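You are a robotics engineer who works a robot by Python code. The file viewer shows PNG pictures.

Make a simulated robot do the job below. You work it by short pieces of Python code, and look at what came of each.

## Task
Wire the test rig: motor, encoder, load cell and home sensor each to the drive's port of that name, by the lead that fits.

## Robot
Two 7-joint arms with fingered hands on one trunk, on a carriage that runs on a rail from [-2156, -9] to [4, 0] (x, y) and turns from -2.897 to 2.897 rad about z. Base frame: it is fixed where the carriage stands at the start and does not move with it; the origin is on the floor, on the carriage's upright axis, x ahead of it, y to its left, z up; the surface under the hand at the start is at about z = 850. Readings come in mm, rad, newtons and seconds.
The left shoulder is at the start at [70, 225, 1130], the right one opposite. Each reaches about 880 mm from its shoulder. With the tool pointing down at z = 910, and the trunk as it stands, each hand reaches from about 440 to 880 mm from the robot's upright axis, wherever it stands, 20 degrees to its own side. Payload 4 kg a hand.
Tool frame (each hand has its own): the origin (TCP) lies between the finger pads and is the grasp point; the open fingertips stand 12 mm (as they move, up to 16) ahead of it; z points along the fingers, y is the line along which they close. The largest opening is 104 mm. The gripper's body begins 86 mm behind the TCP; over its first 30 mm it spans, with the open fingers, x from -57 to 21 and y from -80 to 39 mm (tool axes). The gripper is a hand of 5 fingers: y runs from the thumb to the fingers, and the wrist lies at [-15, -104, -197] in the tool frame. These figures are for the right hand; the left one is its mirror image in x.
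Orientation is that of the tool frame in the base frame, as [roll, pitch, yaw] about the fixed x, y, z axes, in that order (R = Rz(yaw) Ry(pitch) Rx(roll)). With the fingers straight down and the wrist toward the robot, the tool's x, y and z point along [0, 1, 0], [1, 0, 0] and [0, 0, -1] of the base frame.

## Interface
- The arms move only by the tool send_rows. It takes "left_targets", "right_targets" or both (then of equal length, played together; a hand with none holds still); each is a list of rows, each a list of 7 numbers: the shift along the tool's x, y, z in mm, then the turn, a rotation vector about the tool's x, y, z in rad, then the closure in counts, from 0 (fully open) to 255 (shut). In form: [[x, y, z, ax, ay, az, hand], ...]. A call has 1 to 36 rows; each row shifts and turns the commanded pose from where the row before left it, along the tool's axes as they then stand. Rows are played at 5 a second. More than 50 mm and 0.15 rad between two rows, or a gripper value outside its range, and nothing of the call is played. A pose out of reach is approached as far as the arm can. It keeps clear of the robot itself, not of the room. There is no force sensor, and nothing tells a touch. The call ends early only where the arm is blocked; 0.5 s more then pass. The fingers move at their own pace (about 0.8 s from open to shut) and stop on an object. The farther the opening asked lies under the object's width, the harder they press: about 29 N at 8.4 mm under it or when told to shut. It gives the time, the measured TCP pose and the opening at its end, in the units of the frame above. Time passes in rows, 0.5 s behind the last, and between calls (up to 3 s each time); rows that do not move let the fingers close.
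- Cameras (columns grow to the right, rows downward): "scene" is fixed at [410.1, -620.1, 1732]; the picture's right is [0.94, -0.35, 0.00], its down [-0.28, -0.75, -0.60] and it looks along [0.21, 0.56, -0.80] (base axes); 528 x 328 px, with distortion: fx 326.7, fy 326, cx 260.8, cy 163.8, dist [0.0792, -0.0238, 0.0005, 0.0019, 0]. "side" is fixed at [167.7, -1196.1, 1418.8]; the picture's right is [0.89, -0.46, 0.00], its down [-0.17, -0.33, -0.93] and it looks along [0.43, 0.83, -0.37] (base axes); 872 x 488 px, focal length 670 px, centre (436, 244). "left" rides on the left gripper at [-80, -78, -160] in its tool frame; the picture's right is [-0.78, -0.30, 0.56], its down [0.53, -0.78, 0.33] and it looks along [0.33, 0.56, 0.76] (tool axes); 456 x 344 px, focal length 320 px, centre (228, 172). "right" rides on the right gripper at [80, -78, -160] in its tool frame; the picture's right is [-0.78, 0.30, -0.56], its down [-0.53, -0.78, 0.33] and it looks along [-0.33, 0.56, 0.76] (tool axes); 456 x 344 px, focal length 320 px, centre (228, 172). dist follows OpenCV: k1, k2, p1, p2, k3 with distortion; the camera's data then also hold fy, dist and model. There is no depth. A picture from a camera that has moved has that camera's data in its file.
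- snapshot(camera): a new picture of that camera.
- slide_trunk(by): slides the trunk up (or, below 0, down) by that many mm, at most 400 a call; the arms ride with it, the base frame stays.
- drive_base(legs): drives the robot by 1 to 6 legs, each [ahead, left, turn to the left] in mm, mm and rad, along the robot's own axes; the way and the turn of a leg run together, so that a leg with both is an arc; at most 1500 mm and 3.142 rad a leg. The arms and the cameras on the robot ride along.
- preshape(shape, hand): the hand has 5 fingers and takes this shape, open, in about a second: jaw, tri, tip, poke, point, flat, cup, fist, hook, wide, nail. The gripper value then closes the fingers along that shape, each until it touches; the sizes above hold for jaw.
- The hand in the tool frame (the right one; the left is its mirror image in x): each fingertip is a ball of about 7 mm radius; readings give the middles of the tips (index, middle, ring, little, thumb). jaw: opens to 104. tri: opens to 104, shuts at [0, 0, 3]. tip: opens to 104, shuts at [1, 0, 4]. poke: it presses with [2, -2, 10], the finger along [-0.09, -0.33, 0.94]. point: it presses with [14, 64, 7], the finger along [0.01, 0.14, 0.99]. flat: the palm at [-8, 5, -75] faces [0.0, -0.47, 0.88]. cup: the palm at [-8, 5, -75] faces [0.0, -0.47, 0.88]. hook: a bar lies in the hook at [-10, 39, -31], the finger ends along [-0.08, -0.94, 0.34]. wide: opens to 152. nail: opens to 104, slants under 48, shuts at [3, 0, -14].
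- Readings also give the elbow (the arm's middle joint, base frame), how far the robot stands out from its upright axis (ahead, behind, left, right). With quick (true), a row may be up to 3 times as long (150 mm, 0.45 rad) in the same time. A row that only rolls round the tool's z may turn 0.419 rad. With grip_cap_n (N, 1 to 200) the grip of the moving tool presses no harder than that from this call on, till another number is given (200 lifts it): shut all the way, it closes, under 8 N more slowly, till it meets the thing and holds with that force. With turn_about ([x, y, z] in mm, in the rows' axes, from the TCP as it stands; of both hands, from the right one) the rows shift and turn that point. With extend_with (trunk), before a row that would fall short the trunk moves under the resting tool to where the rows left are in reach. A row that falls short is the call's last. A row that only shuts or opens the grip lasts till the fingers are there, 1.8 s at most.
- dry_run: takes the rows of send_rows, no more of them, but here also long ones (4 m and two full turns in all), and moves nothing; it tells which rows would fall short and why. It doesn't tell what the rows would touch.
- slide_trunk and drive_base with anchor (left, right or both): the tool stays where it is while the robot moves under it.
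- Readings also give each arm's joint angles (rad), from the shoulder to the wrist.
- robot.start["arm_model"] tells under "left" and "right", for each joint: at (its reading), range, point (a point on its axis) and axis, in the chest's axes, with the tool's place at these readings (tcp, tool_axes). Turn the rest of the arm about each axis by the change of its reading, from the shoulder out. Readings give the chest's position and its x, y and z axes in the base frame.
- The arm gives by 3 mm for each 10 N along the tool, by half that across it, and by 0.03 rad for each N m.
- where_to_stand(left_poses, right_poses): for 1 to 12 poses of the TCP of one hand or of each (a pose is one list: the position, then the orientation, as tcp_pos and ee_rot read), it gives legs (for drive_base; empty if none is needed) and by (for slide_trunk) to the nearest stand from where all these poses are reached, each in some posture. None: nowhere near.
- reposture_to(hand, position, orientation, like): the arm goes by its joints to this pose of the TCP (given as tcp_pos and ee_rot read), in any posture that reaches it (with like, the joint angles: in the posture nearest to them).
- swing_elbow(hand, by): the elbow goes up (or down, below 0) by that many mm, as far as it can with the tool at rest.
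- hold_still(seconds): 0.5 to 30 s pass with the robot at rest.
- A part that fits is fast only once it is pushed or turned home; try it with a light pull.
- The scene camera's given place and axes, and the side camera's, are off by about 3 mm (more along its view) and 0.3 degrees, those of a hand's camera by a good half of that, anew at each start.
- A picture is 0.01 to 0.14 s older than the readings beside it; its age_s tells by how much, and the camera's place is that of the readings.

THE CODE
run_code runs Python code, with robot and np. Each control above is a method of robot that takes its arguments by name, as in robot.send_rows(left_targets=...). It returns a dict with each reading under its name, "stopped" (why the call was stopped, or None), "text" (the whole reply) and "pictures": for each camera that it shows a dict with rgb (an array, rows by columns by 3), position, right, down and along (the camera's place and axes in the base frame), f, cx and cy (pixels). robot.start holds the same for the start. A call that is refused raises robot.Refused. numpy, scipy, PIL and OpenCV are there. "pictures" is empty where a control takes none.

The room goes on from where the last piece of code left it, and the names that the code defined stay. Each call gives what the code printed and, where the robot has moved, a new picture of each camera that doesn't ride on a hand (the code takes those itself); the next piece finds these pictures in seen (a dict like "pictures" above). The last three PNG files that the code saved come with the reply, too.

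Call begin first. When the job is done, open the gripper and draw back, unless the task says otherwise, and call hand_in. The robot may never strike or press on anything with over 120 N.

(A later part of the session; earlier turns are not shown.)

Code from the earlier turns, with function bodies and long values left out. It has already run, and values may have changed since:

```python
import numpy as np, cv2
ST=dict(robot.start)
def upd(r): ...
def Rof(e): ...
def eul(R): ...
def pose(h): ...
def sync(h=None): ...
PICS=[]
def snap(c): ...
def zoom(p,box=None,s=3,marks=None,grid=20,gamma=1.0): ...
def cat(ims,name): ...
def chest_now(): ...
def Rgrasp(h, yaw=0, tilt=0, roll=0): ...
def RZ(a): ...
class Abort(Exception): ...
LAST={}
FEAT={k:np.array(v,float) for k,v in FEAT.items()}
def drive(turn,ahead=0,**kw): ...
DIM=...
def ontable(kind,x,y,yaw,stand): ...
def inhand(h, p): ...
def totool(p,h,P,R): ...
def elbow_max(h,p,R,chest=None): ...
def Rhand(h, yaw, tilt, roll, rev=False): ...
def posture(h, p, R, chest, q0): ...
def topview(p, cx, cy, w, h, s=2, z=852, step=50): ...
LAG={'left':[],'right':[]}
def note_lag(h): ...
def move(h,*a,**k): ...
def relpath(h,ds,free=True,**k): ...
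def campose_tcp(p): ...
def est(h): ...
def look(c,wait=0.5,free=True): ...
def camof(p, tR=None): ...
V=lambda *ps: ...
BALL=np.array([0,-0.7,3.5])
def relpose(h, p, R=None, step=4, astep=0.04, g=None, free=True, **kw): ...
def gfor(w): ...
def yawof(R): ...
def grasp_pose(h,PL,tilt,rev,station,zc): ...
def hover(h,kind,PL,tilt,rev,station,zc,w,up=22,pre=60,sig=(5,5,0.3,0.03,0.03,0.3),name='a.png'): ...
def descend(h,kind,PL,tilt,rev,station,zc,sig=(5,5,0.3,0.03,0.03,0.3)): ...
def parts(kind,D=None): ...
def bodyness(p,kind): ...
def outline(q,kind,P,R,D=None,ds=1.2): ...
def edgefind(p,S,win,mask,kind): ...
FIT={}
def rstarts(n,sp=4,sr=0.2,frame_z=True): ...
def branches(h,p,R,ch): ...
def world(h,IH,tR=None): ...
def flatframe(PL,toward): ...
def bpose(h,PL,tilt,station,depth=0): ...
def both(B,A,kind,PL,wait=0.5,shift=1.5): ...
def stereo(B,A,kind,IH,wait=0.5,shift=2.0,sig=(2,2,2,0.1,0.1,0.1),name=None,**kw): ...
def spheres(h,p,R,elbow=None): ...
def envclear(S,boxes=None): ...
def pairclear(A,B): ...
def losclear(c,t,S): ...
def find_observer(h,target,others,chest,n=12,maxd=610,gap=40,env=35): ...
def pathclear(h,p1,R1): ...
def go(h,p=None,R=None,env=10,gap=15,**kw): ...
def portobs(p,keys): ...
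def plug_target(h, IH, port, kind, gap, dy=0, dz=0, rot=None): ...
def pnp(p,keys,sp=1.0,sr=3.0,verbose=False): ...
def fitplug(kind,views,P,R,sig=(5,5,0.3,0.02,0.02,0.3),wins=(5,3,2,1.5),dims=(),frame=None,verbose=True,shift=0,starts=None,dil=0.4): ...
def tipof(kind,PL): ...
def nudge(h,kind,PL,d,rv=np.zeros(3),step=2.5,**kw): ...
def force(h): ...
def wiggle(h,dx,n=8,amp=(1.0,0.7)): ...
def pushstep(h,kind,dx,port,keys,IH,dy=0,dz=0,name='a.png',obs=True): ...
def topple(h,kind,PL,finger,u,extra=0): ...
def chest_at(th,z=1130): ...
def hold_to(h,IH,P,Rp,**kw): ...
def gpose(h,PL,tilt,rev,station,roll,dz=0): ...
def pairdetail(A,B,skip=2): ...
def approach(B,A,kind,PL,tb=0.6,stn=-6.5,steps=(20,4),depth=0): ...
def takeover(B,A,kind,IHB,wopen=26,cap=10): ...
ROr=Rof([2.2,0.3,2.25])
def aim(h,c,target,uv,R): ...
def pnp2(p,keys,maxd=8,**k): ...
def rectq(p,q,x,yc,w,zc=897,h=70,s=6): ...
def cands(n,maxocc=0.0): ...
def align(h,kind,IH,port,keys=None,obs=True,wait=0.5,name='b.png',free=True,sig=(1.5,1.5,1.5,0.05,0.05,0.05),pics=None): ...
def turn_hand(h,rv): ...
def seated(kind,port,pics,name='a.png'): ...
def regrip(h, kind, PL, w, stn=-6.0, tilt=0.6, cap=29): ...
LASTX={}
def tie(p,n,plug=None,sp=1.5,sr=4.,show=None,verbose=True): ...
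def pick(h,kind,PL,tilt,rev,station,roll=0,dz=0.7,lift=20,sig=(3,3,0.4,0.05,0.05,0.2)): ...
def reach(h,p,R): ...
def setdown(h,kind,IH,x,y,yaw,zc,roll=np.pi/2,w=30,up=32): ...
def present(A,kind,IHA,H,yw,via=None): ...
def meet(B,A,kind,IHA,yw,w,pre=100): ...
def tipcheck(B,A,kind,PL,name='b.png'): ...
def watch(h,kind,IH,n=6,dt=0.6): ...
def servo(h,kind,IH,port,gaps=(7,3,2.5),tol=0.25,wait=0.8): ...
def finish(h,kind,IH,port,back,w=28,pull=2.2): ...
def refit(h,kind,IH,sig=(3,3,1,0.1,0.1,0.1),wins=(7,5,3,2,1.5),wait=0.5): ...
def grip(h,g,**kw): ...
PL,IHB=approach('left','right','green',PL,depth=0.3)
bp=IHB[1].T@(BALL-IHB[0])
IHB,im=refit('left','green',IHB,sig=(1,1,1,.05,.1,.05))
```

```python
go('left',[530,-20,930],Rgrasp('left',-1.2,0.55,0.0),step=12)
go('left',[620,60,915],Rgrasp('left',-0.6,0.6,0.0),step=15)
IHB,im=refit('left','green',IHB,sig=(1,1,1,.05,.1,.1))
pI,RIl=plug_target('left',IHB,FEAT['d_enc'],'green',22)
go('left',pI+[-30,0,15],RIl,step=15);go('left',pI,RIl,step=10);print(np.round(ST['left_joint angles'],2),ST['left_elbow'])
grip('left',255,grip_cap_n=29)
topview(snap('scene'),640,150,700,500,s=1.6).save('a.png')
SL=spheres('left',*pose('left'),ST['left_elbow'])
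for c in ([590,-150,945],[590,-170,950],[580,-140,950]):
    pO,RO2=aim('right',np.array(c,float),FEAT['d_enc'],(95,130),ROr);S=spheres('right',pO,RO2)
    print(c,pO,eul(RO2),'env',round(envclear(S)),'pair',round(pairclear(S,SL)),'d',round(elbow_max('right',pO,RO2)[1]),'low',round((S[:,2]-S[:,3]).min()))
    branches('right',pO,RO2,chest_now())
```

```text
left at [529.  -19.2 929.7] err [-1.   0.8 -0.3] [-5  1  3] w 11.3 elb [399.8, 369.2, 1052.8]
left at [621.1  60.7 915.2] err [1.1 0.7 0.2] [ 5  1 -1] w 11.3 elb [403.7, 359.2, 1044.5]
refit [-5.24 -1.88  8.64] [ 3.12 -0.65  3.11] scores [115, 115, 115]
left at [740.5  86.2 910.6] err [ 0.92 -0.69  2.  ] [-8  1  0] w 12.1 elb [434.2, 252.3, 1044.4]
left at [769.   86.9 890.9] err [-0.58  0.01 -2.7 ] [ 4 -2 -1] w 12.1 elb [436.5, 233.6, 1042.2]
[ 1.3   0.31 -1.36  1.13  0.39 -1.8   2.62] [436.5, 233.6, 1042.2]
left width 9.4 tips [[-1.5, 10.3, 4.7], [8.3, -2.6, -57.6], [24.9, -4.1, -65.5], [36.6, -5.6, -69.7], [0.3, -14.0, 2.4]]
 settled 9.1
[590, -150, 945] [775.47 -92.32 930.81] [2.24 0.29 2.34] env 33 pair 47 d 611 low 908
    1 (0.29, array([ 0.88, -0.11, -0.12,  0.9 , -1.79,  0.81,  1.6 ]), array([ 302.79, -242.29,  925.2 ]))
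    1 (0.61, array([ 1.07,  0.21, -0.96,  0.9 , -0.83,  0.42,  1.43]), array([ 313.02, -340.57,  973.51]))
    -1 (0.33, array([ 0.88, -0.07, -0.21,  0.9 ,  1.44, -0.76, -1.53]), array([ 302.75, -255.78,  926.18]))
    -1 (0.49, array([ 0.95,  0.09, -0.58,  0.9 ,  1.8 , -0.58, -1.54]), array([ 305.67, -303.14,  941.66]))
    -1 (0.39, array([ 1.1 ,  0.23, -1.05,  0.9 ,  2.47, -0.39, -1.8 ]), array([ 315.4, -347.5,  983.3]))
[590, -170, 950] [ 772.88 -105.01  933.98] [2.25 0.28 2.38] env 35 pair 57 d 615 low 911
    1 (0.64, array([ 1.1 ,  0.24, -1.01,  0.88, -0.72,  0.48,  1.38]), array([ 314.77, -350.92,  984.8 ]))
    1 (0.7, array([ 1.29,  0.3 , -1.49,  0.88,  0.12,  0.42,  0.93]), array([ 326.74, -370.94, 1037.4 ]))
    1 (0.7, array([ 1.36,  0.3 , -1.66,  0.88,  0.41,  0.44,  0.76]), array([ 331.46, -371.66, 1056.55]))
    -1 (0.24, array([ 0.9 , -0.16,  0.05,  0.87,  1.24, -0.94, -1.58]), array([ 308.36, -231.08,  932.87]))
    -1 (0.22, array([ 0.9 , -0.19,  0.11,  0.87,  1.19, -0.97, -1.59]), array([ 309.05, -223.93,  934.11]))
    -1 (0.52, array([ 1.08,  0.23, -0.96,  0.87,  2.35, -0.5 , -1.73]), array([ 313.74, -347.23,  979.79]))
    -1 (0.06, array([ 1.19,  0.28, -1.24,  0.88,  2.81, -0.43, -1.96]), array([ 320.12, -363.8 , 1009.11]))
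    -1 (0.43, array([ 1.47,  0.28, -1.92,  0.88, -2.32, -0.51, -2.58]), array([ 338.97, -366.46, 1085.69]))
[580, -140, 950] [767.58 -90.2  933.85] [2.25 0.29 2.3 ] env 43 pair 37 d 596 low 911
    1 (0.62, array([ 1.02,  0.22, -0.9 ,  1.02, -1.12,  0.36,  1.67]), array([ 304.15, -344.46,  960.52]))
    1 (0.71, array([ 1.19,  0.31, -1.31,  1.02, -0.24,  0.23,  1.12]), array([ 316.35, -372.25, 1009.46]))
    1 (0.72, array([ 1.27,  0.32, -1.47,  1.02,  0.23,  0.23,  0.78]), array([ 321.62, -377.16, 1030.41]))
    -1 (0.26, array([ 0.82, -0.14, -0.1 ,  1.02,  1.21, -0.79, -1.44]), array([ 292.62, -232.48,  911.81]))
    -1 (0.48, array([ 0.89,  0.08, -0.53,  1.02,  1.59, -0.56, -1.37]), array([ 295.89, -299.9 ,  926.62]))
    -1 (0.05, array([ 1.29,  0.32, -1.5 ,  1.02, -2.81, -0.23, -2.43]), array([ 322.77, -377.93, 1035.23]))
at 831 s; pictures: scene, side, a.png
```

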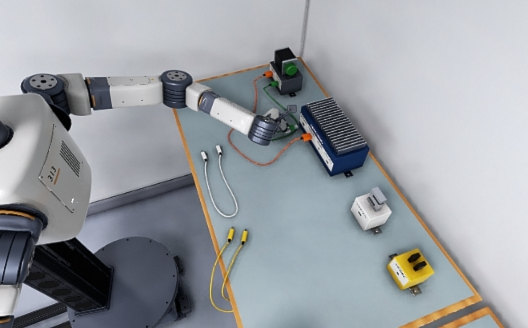

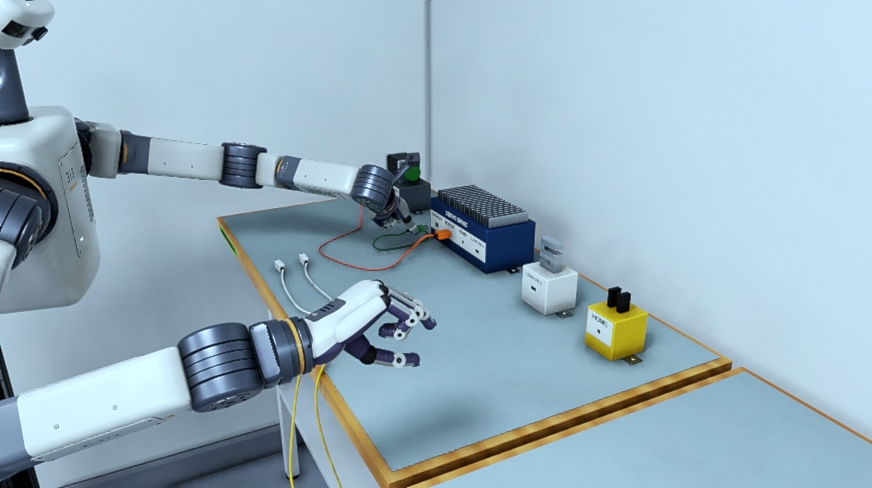

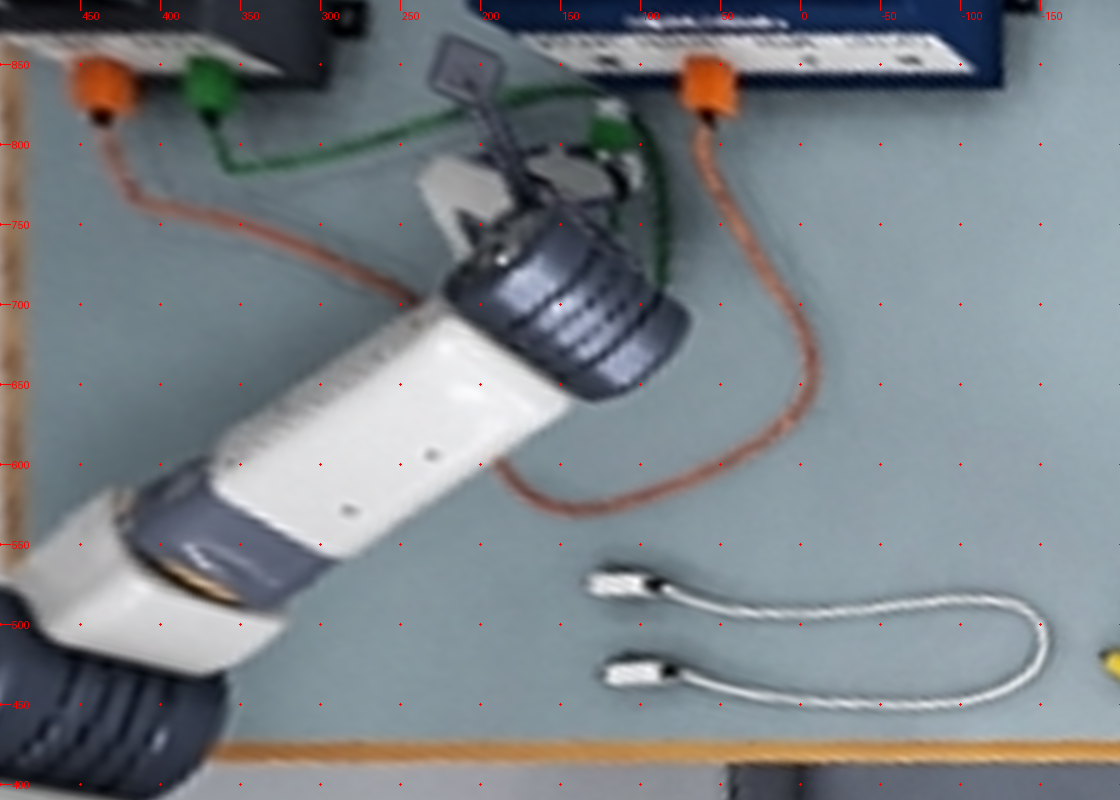

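```python
pO,RO2=aim('right',np.array([592,-160,950.]),FEAT['d_enc'],(95,130),ROr)
go('right',[700,-260,1030],RO2,step=25);print(np.round(ST['right_joint angles'],2),ST['right_elbow'])
go('right',pO+[-15,-25,35],RO2,step=20,gap=25);print(np.round(ST['right_joint angles'],2),ST['right_elbow'])
go('right',pO,RO2,step=15,gap=25);print(np.round(ST['right_joint angles'],2),ST['right_elbow'])
IHB=watch('left','green',IHB,n=4)
LASTX.clear()
IHB,off,rv,PL=align('left','green',IHB,'d_enc')
cat([zoom(PICS[-2],s=2),zoom(PICS[-1],s=2)],'a.png')
```

```text
Traceback (most recent call last):
  File "code59", line 12, in go
    return move(h,p,R,**kw)
  File "code41", line 7, in move
    r=_move2(h,*a,**k);LAG[h]=[];note_lag(h);return r
  File "code31", line 12, in move
    return _move(h,p,R,d=d,**kw)
  File "code11", line 21, in move
    if 'every row is in reach' not in t: raise Abort('dry run: '+t)
                                         ^^^^^^^^^^^^^^^^^^^^^^^^^^
Abort: dry run: right hand would fall short: row 3, 4, 5, 6, 7, 8, 9, 10, 11, 12, 13, 14, 15, 16, 17 (row 3: joint 3, 5 at its end (1 is at the shoulder); short by 25.0 mm and 0.052 rad; another posture of the arm reaches the last pose; with extend_with the robot looks for a place from which the rows are in reach)
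right fingertips at the last pose, as now bent (base frame): [[708.0, -245.0, 1043.0], [672.0, -288.0, 1057.0], [677.0, -305.0, 1065.0], [681.0, -316.0, 1071.0], [695.0, -273.0, 1010.0]]
at 831 s; pictures: scene, side
```

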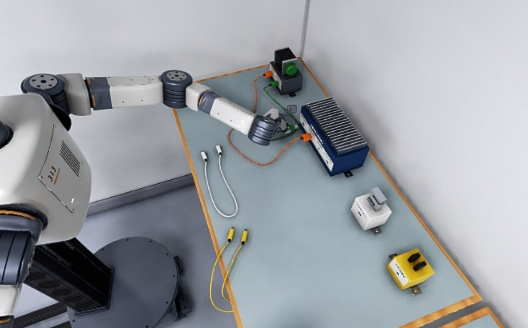

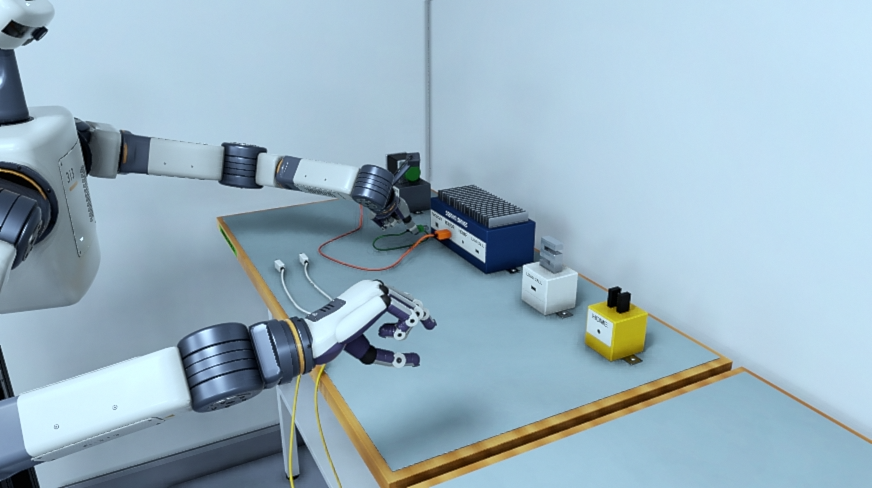

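```python
def repost(h,p,R,like):
    r=upd(robot.reposture_to(hand=h,position=[float(x) for x in p],orientation=[float(x) for x in eul(R)],like=[float(x) for x in like]));sync(h);LAG[h]=[];note_lag(h)
    print(r.get('stopped'),pose(h)[0],np.round(ST[h+'_joint angles'],2),ST[h+'_elbow'],'chest',ST['chest position'],'L',ST['left_tcp_pos'])
move('right',d=[0,0,60])
pT=np.array([500,-520,1100.]);RT=RZ(-0.3)@Rof([2.59,-0.2,1.6])
o=[x for x in posture('right',pT,RT,chest_now(),np.array([0.8,1.1,-0.4,2.0,0.6,-1.2,1.0]))]
for x in o[:6]: print(x)
repost('right',pT,RT,[0.7,1.0,-0.4,2.0,0.5,-1.1,1.0])
```

```text
right at [ 458.  -588.7 1091.4] err [-0.1 -0.6  0.7] [ 1 -1 -1] w 27.5 elb [-73.0, -552.4, 1065.3]
(0.53, array([ 1.26,  1.52, -0.99,  1.98,  1.  , -0.78,  0.91]), array([   2.44, -573.28, 1126.37]))
(0.53, array([ 1.66,  1.53, -1.4 ,  1.98,  1.  , -0.76,  0.92]), array([   0.75, -573.09, 1132.74]))
(0.37, array([ 0.53,  0.99,  0.13,  1.98, -2.27,  1.25, -2.63]), array([  84.57, -534.73,  977.43]))
(0.28, array([ 2.51, -0.11,  2.29,  1.98,  2.19,  1.04,  1.22]), array([ 239.87, -250.77, 1392.89]))
(0.1, array([ 1.46, -0.31,  1.2 ,  1.98, -0.36, -1.77, -1.05]), array([ 366.89, -209.9 , 1097.54]))
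(0.07, array([ 0.86,  0.21,  0.57,  1.98, -2.79,  1.77,  2.94]), array([ 271.27, -359.82,  923.77]))
None [ 499.1 -521.  1101.1] [ 1.73  1.52 -1.46  1.98  1.01 -0.77  0.92] [4.9, -575.7, 1130.0] chest [-1.2, -0.1, 1120.1] L [768.6, 86.3, 893.5]
at 835 s; pictures: scene, side
```

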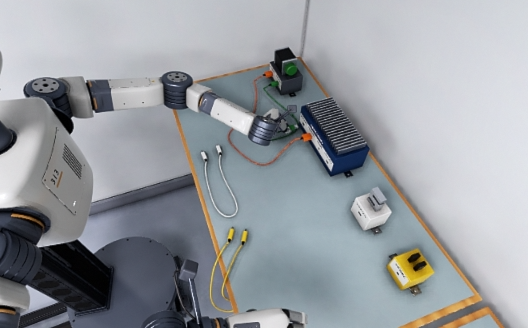

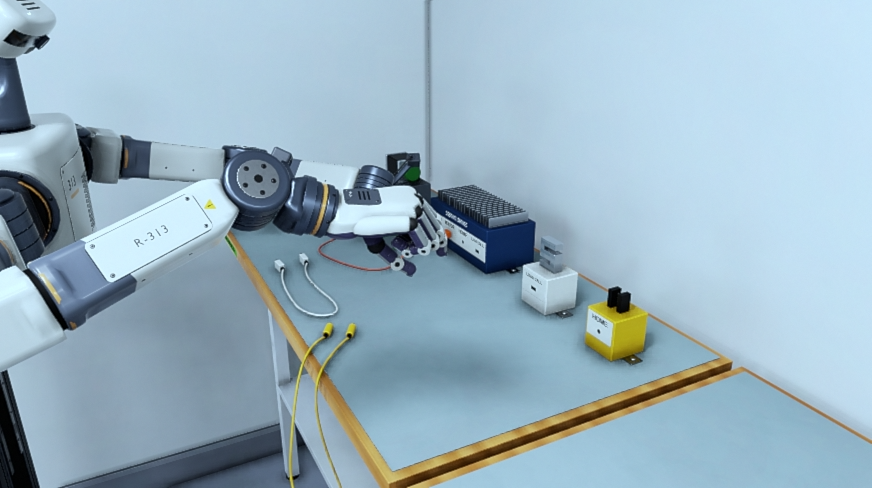

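```python
go('right',[680,-280,1050],Rof([2.45,0.1,2.0]),step=25);print(np.round(ST['right_joint angles'],2),ST['right_elbow'])
go('right',pO+[-15,-25,35],RO2,step=20,gap=25);print(np.round(ST['right_joint angles'],2),ST['right_elbow'])
go('right',pO,RO2,step=15,gap=25);print(np.round(ST['right_joint angles'],2),ST['right_elbow'])
IHB=watch('left','green',IHB,n=3)
LASTX.clear()
IHB,off,rv,PL=align('left','green',IHB,'d_enc')
cat([zoom(PICS[-2],s=2),zoom(PICS[-1],s=2)],'a.png')
```

```text
right at [ 681.3 -278.9 1047.2] err [ 1.3  1.1 -2.8] [ 2  0 -4] w 27.5 elb [212.9, -516.8, 1143.9]
[ 1.67  0.87 -1.69  1.6   0.99 -0.24  0.56] [212.9, -516.8, 1143.9]
right at [ 761.1 -123.8  969.5] err [ 0.26 -0.89  1.06] [-1  3  3] w 27.5 elb [329.4, -394.9, 1111.9]
[ 1.55  0.37 -1.93  1.02  0.84  0.44  0.57] [329.4, -394.9, 1111.9]
right at [773.7 -97.6 931.9] err [-2.14  0.31 -1.54] [-1  3  5] w 27.5 elb [340.7, -365.1, 1086.4]
[ 1.47  0.26 -1.91  0.89  0.83  0.47  0.55] [340.7, -365.1, 1086.4]
 [-0.02  0.06 -0.02] [-5.   -1.54  8.63] 97 8.9 [[-1.5, 10.3, 4.7], [0.3, -14.0, 2.4]]
 [-0.03  0.06 -0.02] [-5.01 -1.53  8.67] 98 8.9 [[-1.5, 10.3, 4.7], [0.3, -14.0, 2.4]]
 [-0.04  0.06 -0.02] [-5.02 -1.5   8.72] 97 8.9 [[-1.5, 10.3, 4.7], [0.3, -14.0, 2.4]]
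 tie 317 left drive [ 0.8  1.8 -0.1  1.9 -0.  -3.3] px 7610 rms [0.076, 0.076]
 tie 318 right drive [ 0.7  1.8  3.1 -1.2  8.6 -5.5] px 9138 rms [0.077, 0.077]
green P [779.13  87.03 887.78] rpy [-0.01 -0.03 -0.07] d [-0.34 -0.33  0.63 -0.02 -0.04 -0.02] dil [-0.1  0.1  0.  -0.1  0.1  0. ] sh [-0.  -0.1] sd [0.17 0.16 0.25 0.03 0.01 0.01] n [115, 81] score 148 {}
TIP-PORT [-21.88   0.14  -1.31] plug rot mrad [-12. -25. -69.] ball in plug [-6.85  0.8   0.71]
at 845 s; pictures: scene, side, b.png, a.png
```

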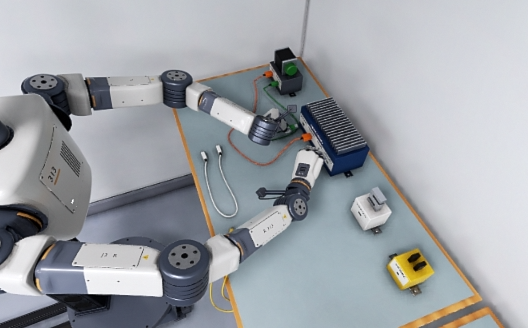

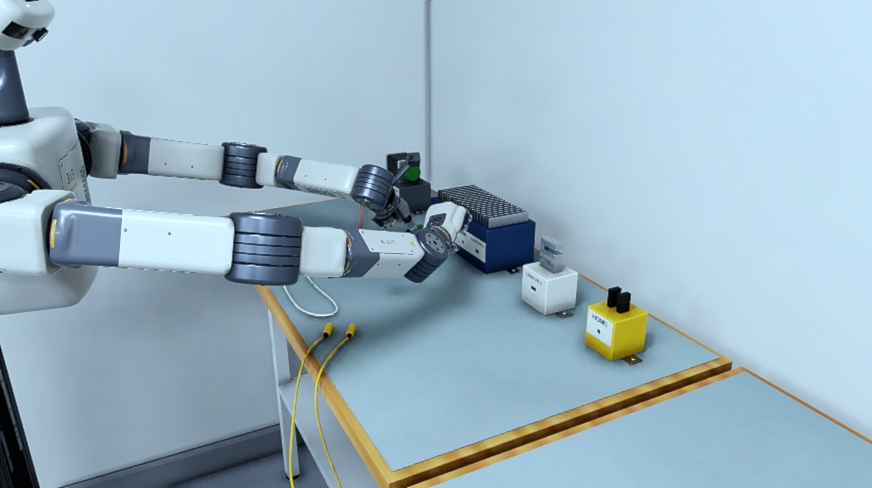

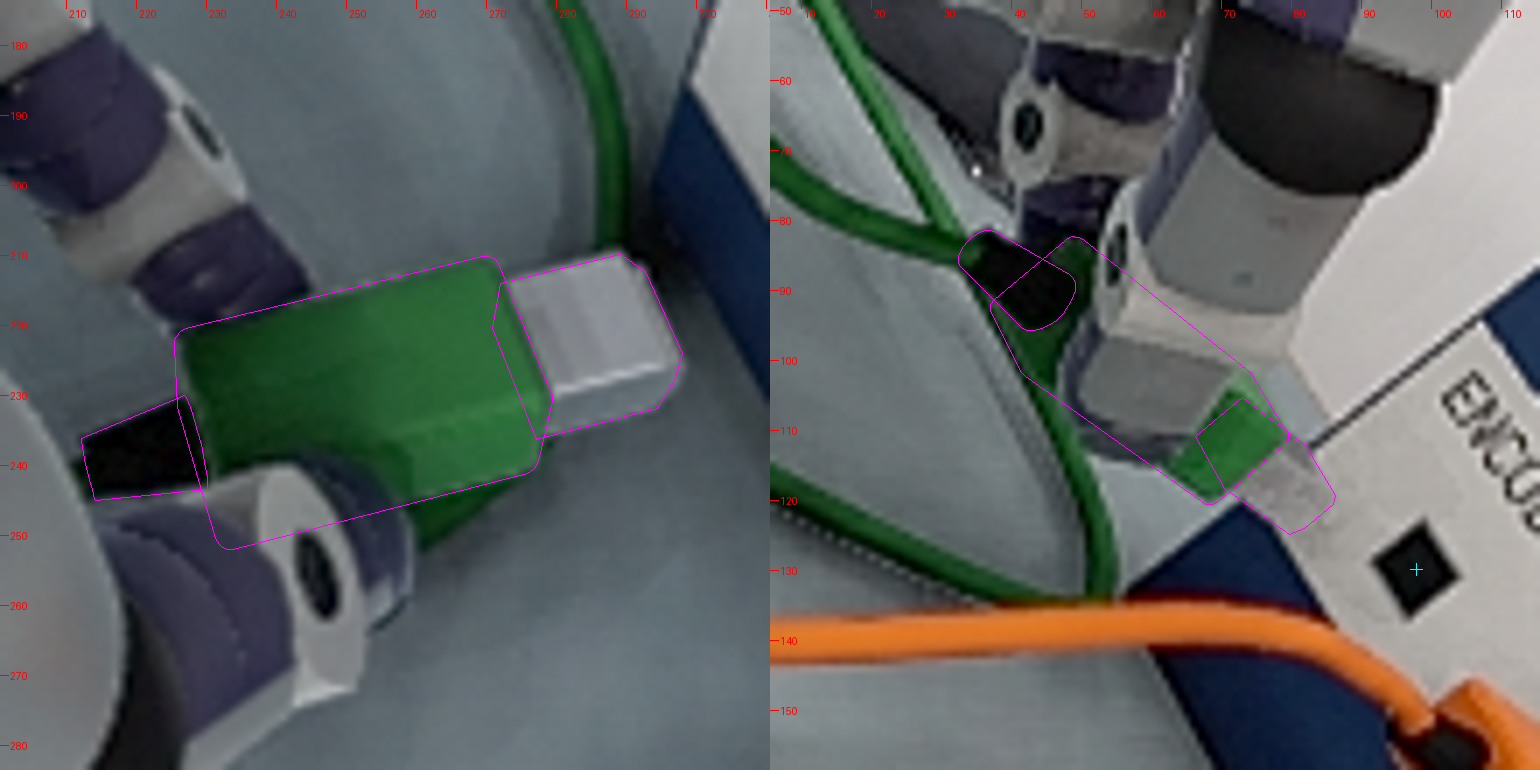

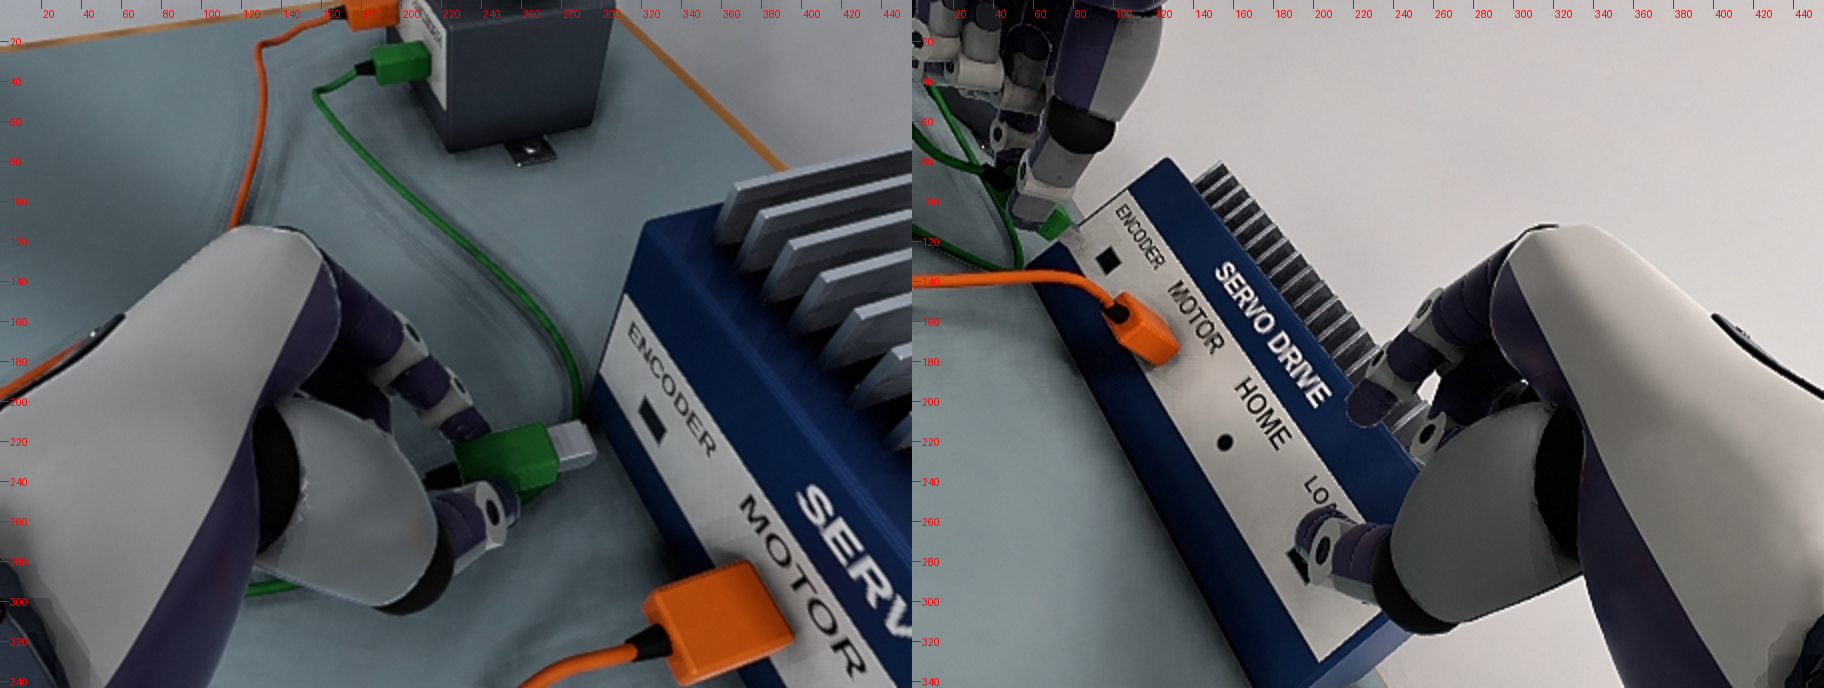

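```python
IHB,off,rv,PL=servo('left','green',IHB,'d_enc')
```

```text
tie 319 left drive [ 0.7  1.7 -0.1  2.2 -0.1 -3.6] px 7625 rms [0.076, 0.076]
 tie 320 right drive [ 0.6  1.8  3.  -1.2  8.7 -5.6] px 9141 rms [0.075, 0.075]
green P [779.24  86.9  887.96] rpy [-0.01 -0.02 -0.08] d [ 0.13 -0.12  0.16 -0.    0.   -0.01] dil [-0.3  0.1  0.  -0.1  0.1 -0. ] sh [-0.  -0.1] sd [0.17 0.15 0.24 0.03 0.01 0.01] n [117, 79] score 152 {}
TIP-PORT [-21.78  -0.17  -1.18] plug rot mrad [-16. -23. -76.] ball in plug [-7.    0.87  0.55]
left at [783.9  84.5 894.2] dlag [-0.03  0.31  1.34] [1 1 3] w 9.0
 tie 321 left drive [ 1.6  1.3  0.   2.7 -3.  -2.8] px 4427 rms [0.092, 0.092, 0.222, 0.092, 0.092, 0.118]
 tie 322 right drive [ 0.8  1.7  2.8 -0.6  8.4 -4.9] px 8346 rms [0.079, 0.079]
green P [795.59  84.62 890.89] rpy [-0.01 -0.01 -0.  ] d [ 0.04 -0.23  0.39 -0.   -0.   -0.  ] dil [-0.3  0.1  0.1 -0.4  0.   0.1] sh [-0.  -0.1] sd [0.18 0.16 0.25 0.03 0.01 0.01] n [118, 74] score 143 {}
TIP-PORT [-5.34 -0.35  1.37] plug rot mrad [ -6. -10.  -2.] ball in plug [-7.05  1.07  0.16]
left at [788.   84.3 891.8] dlag [ 1.6  -0.38 -0.57] [-1  1 -1] w 9.0
 tie 323 left drive [ 1.8  1.6 -0.6  2.8 -1.4 -3.2] px 4173 rms [0.099, 0.099, 0.188, 0.099, 0.099, 0.123]
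 tie 324 right drive [ 0.8  1.7  2.7 -0.4  8.6 -4.8] px 8180 rms [0.079, 0.079]
green P [798.21  85.01 889.38] rpy [-0.   -0.01 -0.  ] d [-0.01 -0.09  0.17 -0.   -0.   -0.  ] dil [-0.3  0.1  0.1 -0.4  0.1  0. ] sh [-0.  -0.1] sd [0.17 0.16 0.26 0.03 0.01 0.01] n [127, 69] score 147 {}
TIP-PORT [-2.72 -0.02 -0.27] plug rot mrad [-4. -6. -4.] ball in plug [-7.04  1.14  0.02]
left at [787.9  84.1 891.9] dlag [ 0.88 -0.33 -1.01] [-3 -5 -5] w 9.0
 tie 325 left drive [ 0.7  2.1 -1.3  2.4 -3.6 -5.6] px 4209 rms [0.1, 0.1, 0.104, 0.101, 0.1, 0.122]
 tie 326 right drive [ 0.8  1.7  2.6 -0.4  8.3 -4.8] px 8167 rms [0.08, 0.08]
green P [798.22  85.07 889.36] rpy [ 0.01 -0.   -0.  ] d [-0.05 -0.09  0.18  0.01  0.    0.  ] dil [-0.3  0.1  0.1 -0.3  0.1  0.1] sh [-0.  -0.1] sd [0.17 0.16 0.26 0.03 0.01 0.01] n [125, 68] score 146 {}
TIP-PORT [-2.71  0.1  -0.38] plug rot mrad [ 5. -2. -2.] ball in plug [-6.99  1.24 -0.19]
at 851 s; pictures: scene, side, b.png
```

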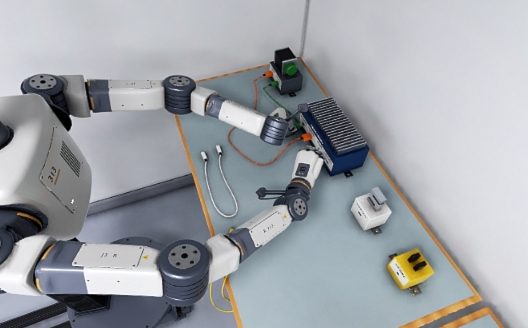

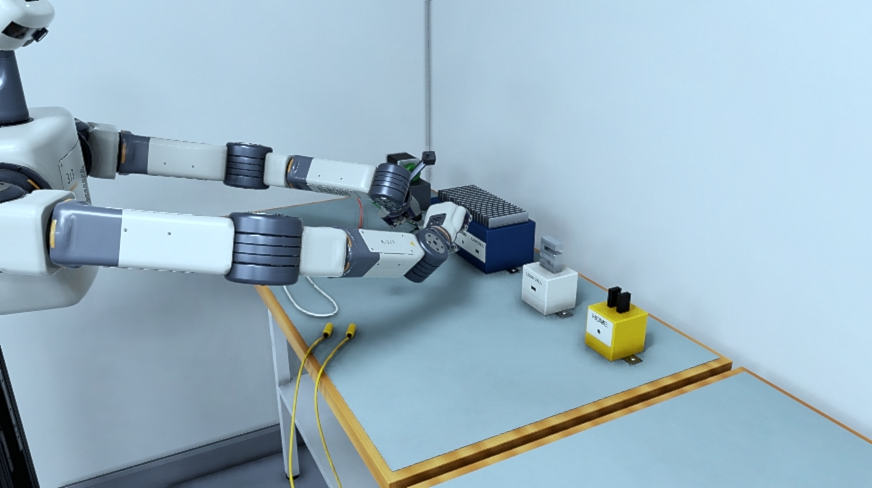

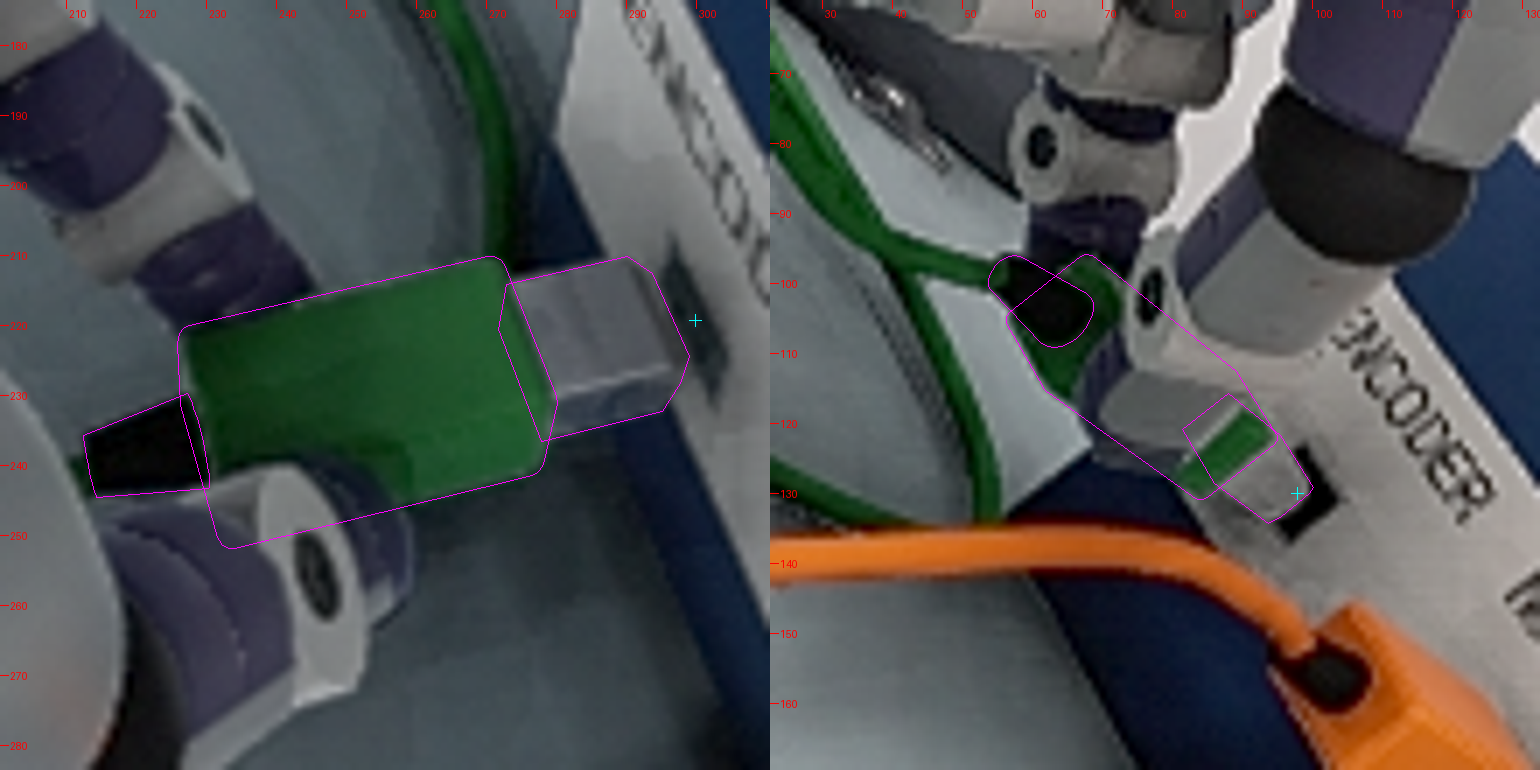

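```python
def pushin(h,kind,IH,port,off,PL,maxdef=9.0,n=8,first=4.5):
    sg=1 if h=='left' else -1;tl=DIM[kind]['tl'];x0=off[0];cmd=np.zeros(3)
    d=np.array([-off[0]-1.2,-off[1],-off[2]]);relpath(h,[d],step=1);cmd[0]+=d[0]
    for i in range(n):
        defl=cmd[0]-(off[0]-x0) if i else 0;gap=tl-off[0]
        if i and gap<0.8 and defl>6.5: break
        dx=1.2+first if i==0 else float(np.clip(maxdef-defl+min(gap,2.0),0,5.5))
        if i and gap<0.8: dx=min(dx,7.5-defl)
        e=np.zeros(3) if i==0 else (PL[0]-PL[1][:,0]*6-FEAT[port])*0.7
        dy=float(np.clip(-e[1],-1,1))-0.06*dx*sg*(i>0);dz=float(np.clip(-e[2],-1,1))-0.1*dx
        m=max(int(dx/0.9),1);ds=[[dx/m,dy/m,dz/m]]*m
        if i: ds=ds+[[0,0.5,0],[0,-1,0],[0,0.5,0.5],[0,0,-1],[0,0,0.5]]
        relpath(h,ds,step=3,free=False);cmd+=[dx,dy,dz]
        IH,off,rv,PL=align(h,kind,IH,port,free=False,name='a.png',sig=(3,1.5,1.0,.05,.05,.05))
        defl=cmd[0]-(off[0]-x0);print('== step',i,'in',round(off[0],2),'gap',round(tl-off[0],2),'deflection',round(defl,1),'force',force(h).round())
        if i==0 and off[0]<1.2: raise Abort('did not enter')
        if np.abs(rv[1:]).max()>0.12: raise Abort('plug skewed')
    return IH,off,PL,cmd,defl
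import io,contextlib
IHB,off,PL,cmd,defl=pushin('left','green',IHB,'d_enc',off,PL,n=5);print(cmd,defl)
```

```text
left at [788.   84.2 892.5] lag [-0.44  0.1  -2.63] [ 0 -6 -4] w 9.0
left at [794.1  84.  893.2] lag [-0.04 -0.1  -1.36] [ 1 -5  4] w 9.0
 tie 327 left drive [ 1.3  1.4 -0.6  2.5 -1.5 -1. ] px 3243 rms [0.096, 0.096, 0.162, 0.096, 0.096, 0.116]
 tie 328 right drive [ 0.4  1.8  3.  -0.6  8.3 -4.9] px 7993 rms [0.081, 0.081]
green P [804.65  84.41 889.76] rpy [-0.01  0.01  0.01] d [-0.22  0.19 -0.5  -0.01  0.01  0.  ] dil [-0.2  0.1  0.1 -0.4 -0.2  0.1] sh [-0.1 -0.1] sd [0.2  0.17 0.27 0.03 0.01 0.01] n [117, 63] score 112 {}
TIP-PORT [ 3.72 -0.18 -0.33] plug rot mrad [-7. 10. 11.] ball in plug [-6.77  1.08  0.23]
== step 0 in 3.72 gap 9.78 deflection 0.8 force [-1. -2.  2.]
left at [797.6  83.8 893. ] lag [-2.04 -0.37 -1.  ] [ 1 -3  6] w 8.9
 tie 329 left drive [ 1.6  0.9 -0.4  2.7 -2.7 -1.9] px 2763 rms [0.103, 0.103, 0.234, 0.103, 0.103, 0.134]
 tie 330 right drive [ 0.6  1.7  3.2 -0.3  8.5 -4.3] px 7930 rms [0.081, 0.081]
green P [808.1   84.   889.83] rpy [-0.   -0.    0.02] d [-0.64  0.25  0.05  0.01 -0.01  0.01] dil [ 0.1  0.  -0.1 -0.2 -0.   0.1] sh [-0.  -0.1] sd [0.18 0.17 0.28 0.03 0.01 0.01] n [113, 60] score 114 {}
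TIP-PORT [ 7.17 -0.39  0.13] plug rot mrad [-1. -4. 18.] ball in plug [-6.12  0.86  0.27]
== step 1 in 7.17 gap 6.33 deflection 2.8 force [-12.  -3.  -0.]
left at [802.1  84.3 894.6] lag [-3.04 -0.26  1.15] [ 1 -5  4] w 9.5
 tie 331 left drive [ 1.5  1.2 -0.2 -0.5 -3.3 -3.7] px 2410 rms [0.107, 0.107, 0.231, 0.107, 0.107, 0.162]
 tie 332 right drive [ 0.5  1.6  3.  -0.1  7.9 -5.2] px 7825 rms [0.081, 0.081]
green P [812.67  83.88 890.85] rpy [0.01 0.   0.  ] d [-0.01 -0.26 -0.49  0.02  0.01 -0.01] dil [-0.3 -0.   0.1  0.   0.1  0.1] sh [-0.  0.] sd [0.2  0.19 0.31 0.03 0.02 0.01] n [109, 61] score 109 {}
TIP-PORT [11.74 -0.97  0.93] plug rot mrad [15.  4.  2.] ball in plug [-6.13  1.06  0.67]
== step 2 in 11.74 gap 1.76 deflection 3.8 force [-14.  -2.   8.]
left at [805.5  84.8 894.2] lag [-5.14 -0.16  2.05] [ 1 -3  6] w 9.5
 tie 333 left drive [ 0.6  0.6 -0.7  1.3 -3.  -2.8] px 2284 rms [0.112, 0.112, 0.163, 0.112, 0.112, 0.112]
 tie 334 right drive [-0.2  1.5  3.8  0.2  7.  -3.9] px 7821 rms [0.08, 0.08]
green P [814.01  84.25 890.13] rpy [0.04 0.01 0.  ] d [-1.04  0.16 -0.01  0.02  0.   -0.  ] dil [-0.2 -0.   0.1 -0.2  0.   0.1] sh [-0.  -0.1] sd [0.21 0.19 0.31 0.03 0.02 0.01] n [97, 46] score 97 {}
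TIP-PORT [13.08 -0.56  0.  ] plug rot mrad [36. 11.  3.] ball in plug [-5.1   0.9   0.65]
== step 3 in 13.08 gap 0.42 deflection 7.9 force [-24.  -1.   8.]
[23.71  0.86 -2.98] 7.921867994895706
at 864 s; pictures: scene, side, a.png
```

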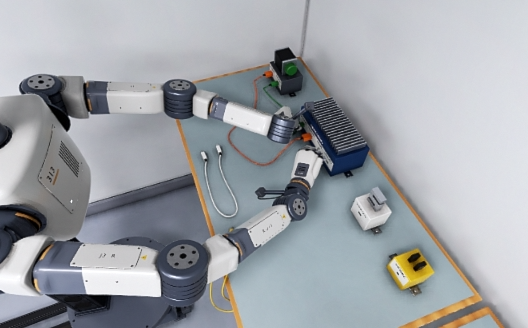

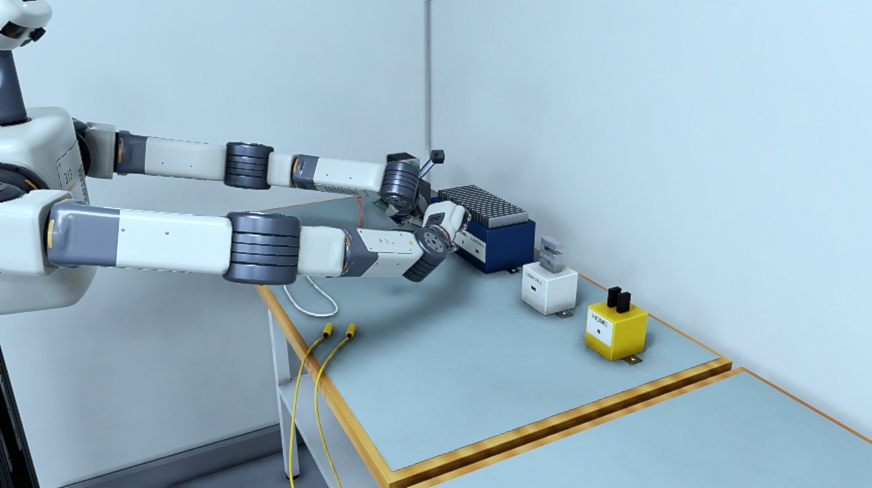

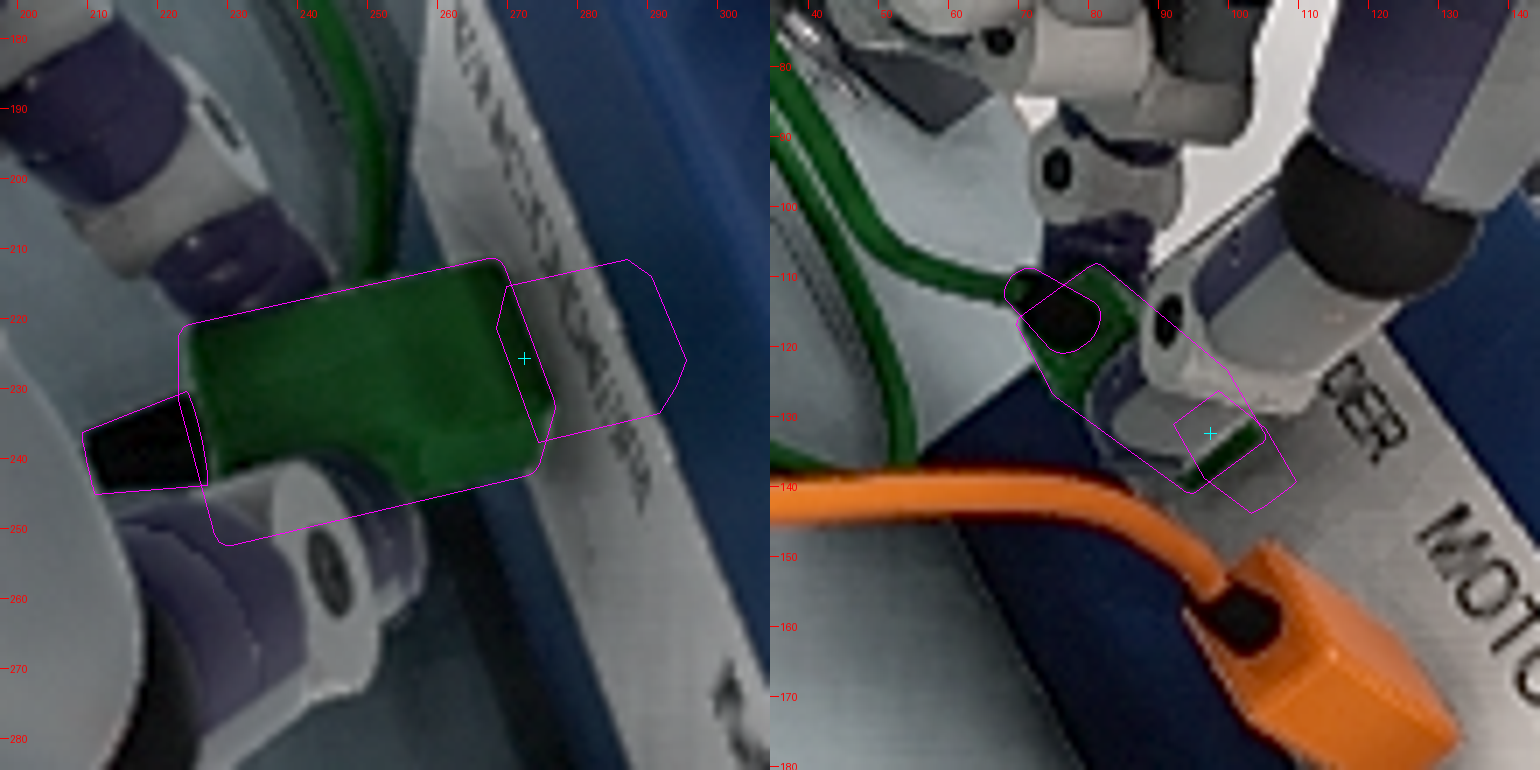

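```python
PL=finish('left','green',IHB,'d_enc',[-defl+0.3,-cmd[1],-cmd[2]-0.3])
_=seated('orange','d_mot',[PICS[-2],PICS[-1]],name='b.png')
```

```text
left at [802.3  84.  894. ] lag [-0.72 -0.1  -0.83] [ 1 -2 -2] w 9.4
unloaded [-4.29 -1.6   2.55]
left at [801.9  84.1 894. ] lag [ 1.08 -0.   -1.13] [ 1 -4 -2] w 8.4
pull [ 5.22 -1.27  4.04]
 tie 335 left drive [ 1.2  1.6 -0.4  1.4 -4.4 -2.3] px 2471 rms [0.107, 0.107, 0.229, 0.107, 0.107, 0.137]
 tie 336 right drive [ 2.1  1.6  1.8  0.2  9.7 -5.5] px 7764 rms [0.082, 0.081]
green P [813.8   83.91 890.31] rpy [0.04 0.   0.01] d [ 2.52 -0.61  0.06  0.   -0.01  0.01] dil [-0.2  0.  -0.  -0.2 -0.   0.1] sh [-0.  -0.1] sd [0.21 0.19 0.31 0.03 0.02 0.01] n [96, 48] score 94 {}
TIP-PORT [12.87 -0.72  0.42] plug rot mrad [38.  3. 10.] ball in plug [-7.59  1.6   0.59]
gap under pull 0.63
left at [803.1  84.7 894.2] lag [-4.42  0.6   0.27] [ 2 -2  5] w 8.4
push [-23.21   3.83   1.81]
left at [803.8  84.2 893. ] lag [ 0.78  0.1  -1.83] [ 2 -4  3] w 8.4
left width 31.7 tips [[0.0, 21.8, 3.7], [8.8, -4.3, -49.4], [24.6, -6.4, -55.4], [36.0, -9.6, -62.6], [0.4, -23.7, 2.7]]
left at [768.5  84.6 954.8] lag [-1.52  0.5  -0.03] [ 2 -4  3] w 31.7
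 tie 337 left drive [-0.8  0.4 -0.   1.5 -3.1  0.1] px 1846 rms [0.09, 0.09, 0.09, 0.09, 0.09, 0.09]
 tie 338 right drive [ 1.4  1.9  2.4 -0.1  8.8 -5.5] px 8493 rms [0.079, 0.079]
green P [813.92  84.35 889.8 ] rpy [0.01 0.01 0.01] d [-0.21 -0.56 -0.01  0.01  0.01  0.01] dil [-0.  -0.  -0.1 -0.  -0.   0.1] sh [ 0.1 -0. ] sd [0.23 0.14 0.26 0.03 0.01 0.01] n [105, 83] score 130 {}
GAP to face 0.51
 tie 337 left drive [-0.8  0.4 -0.   1.5 -3.   0.1] px 1845 rms [0.09, 0.09, 0.09, 0.09, 0.09, 0.09]
 tie 338 right drive [ 1.4  1.9  2.4 -0.1  8.8 -5.5] px 8487 rms [0.079, 0.079]
orange P [813.74  25.32 889.79] rpy [-0.03  0.   -0.03] d [-0.11  0.58 -0.04 -0.02  0.   -0.03] dil [ 0.1 -0.  -0.1  0.2 -0.  -0. ] sh [0.  0.1] sd [0.18 0.14 0.24 0.02 0.01 0.01] n [87, 90] score 139 {}
GAP to face 0.41
at 876 s; pictures: scene, side, a.png, b.png
```

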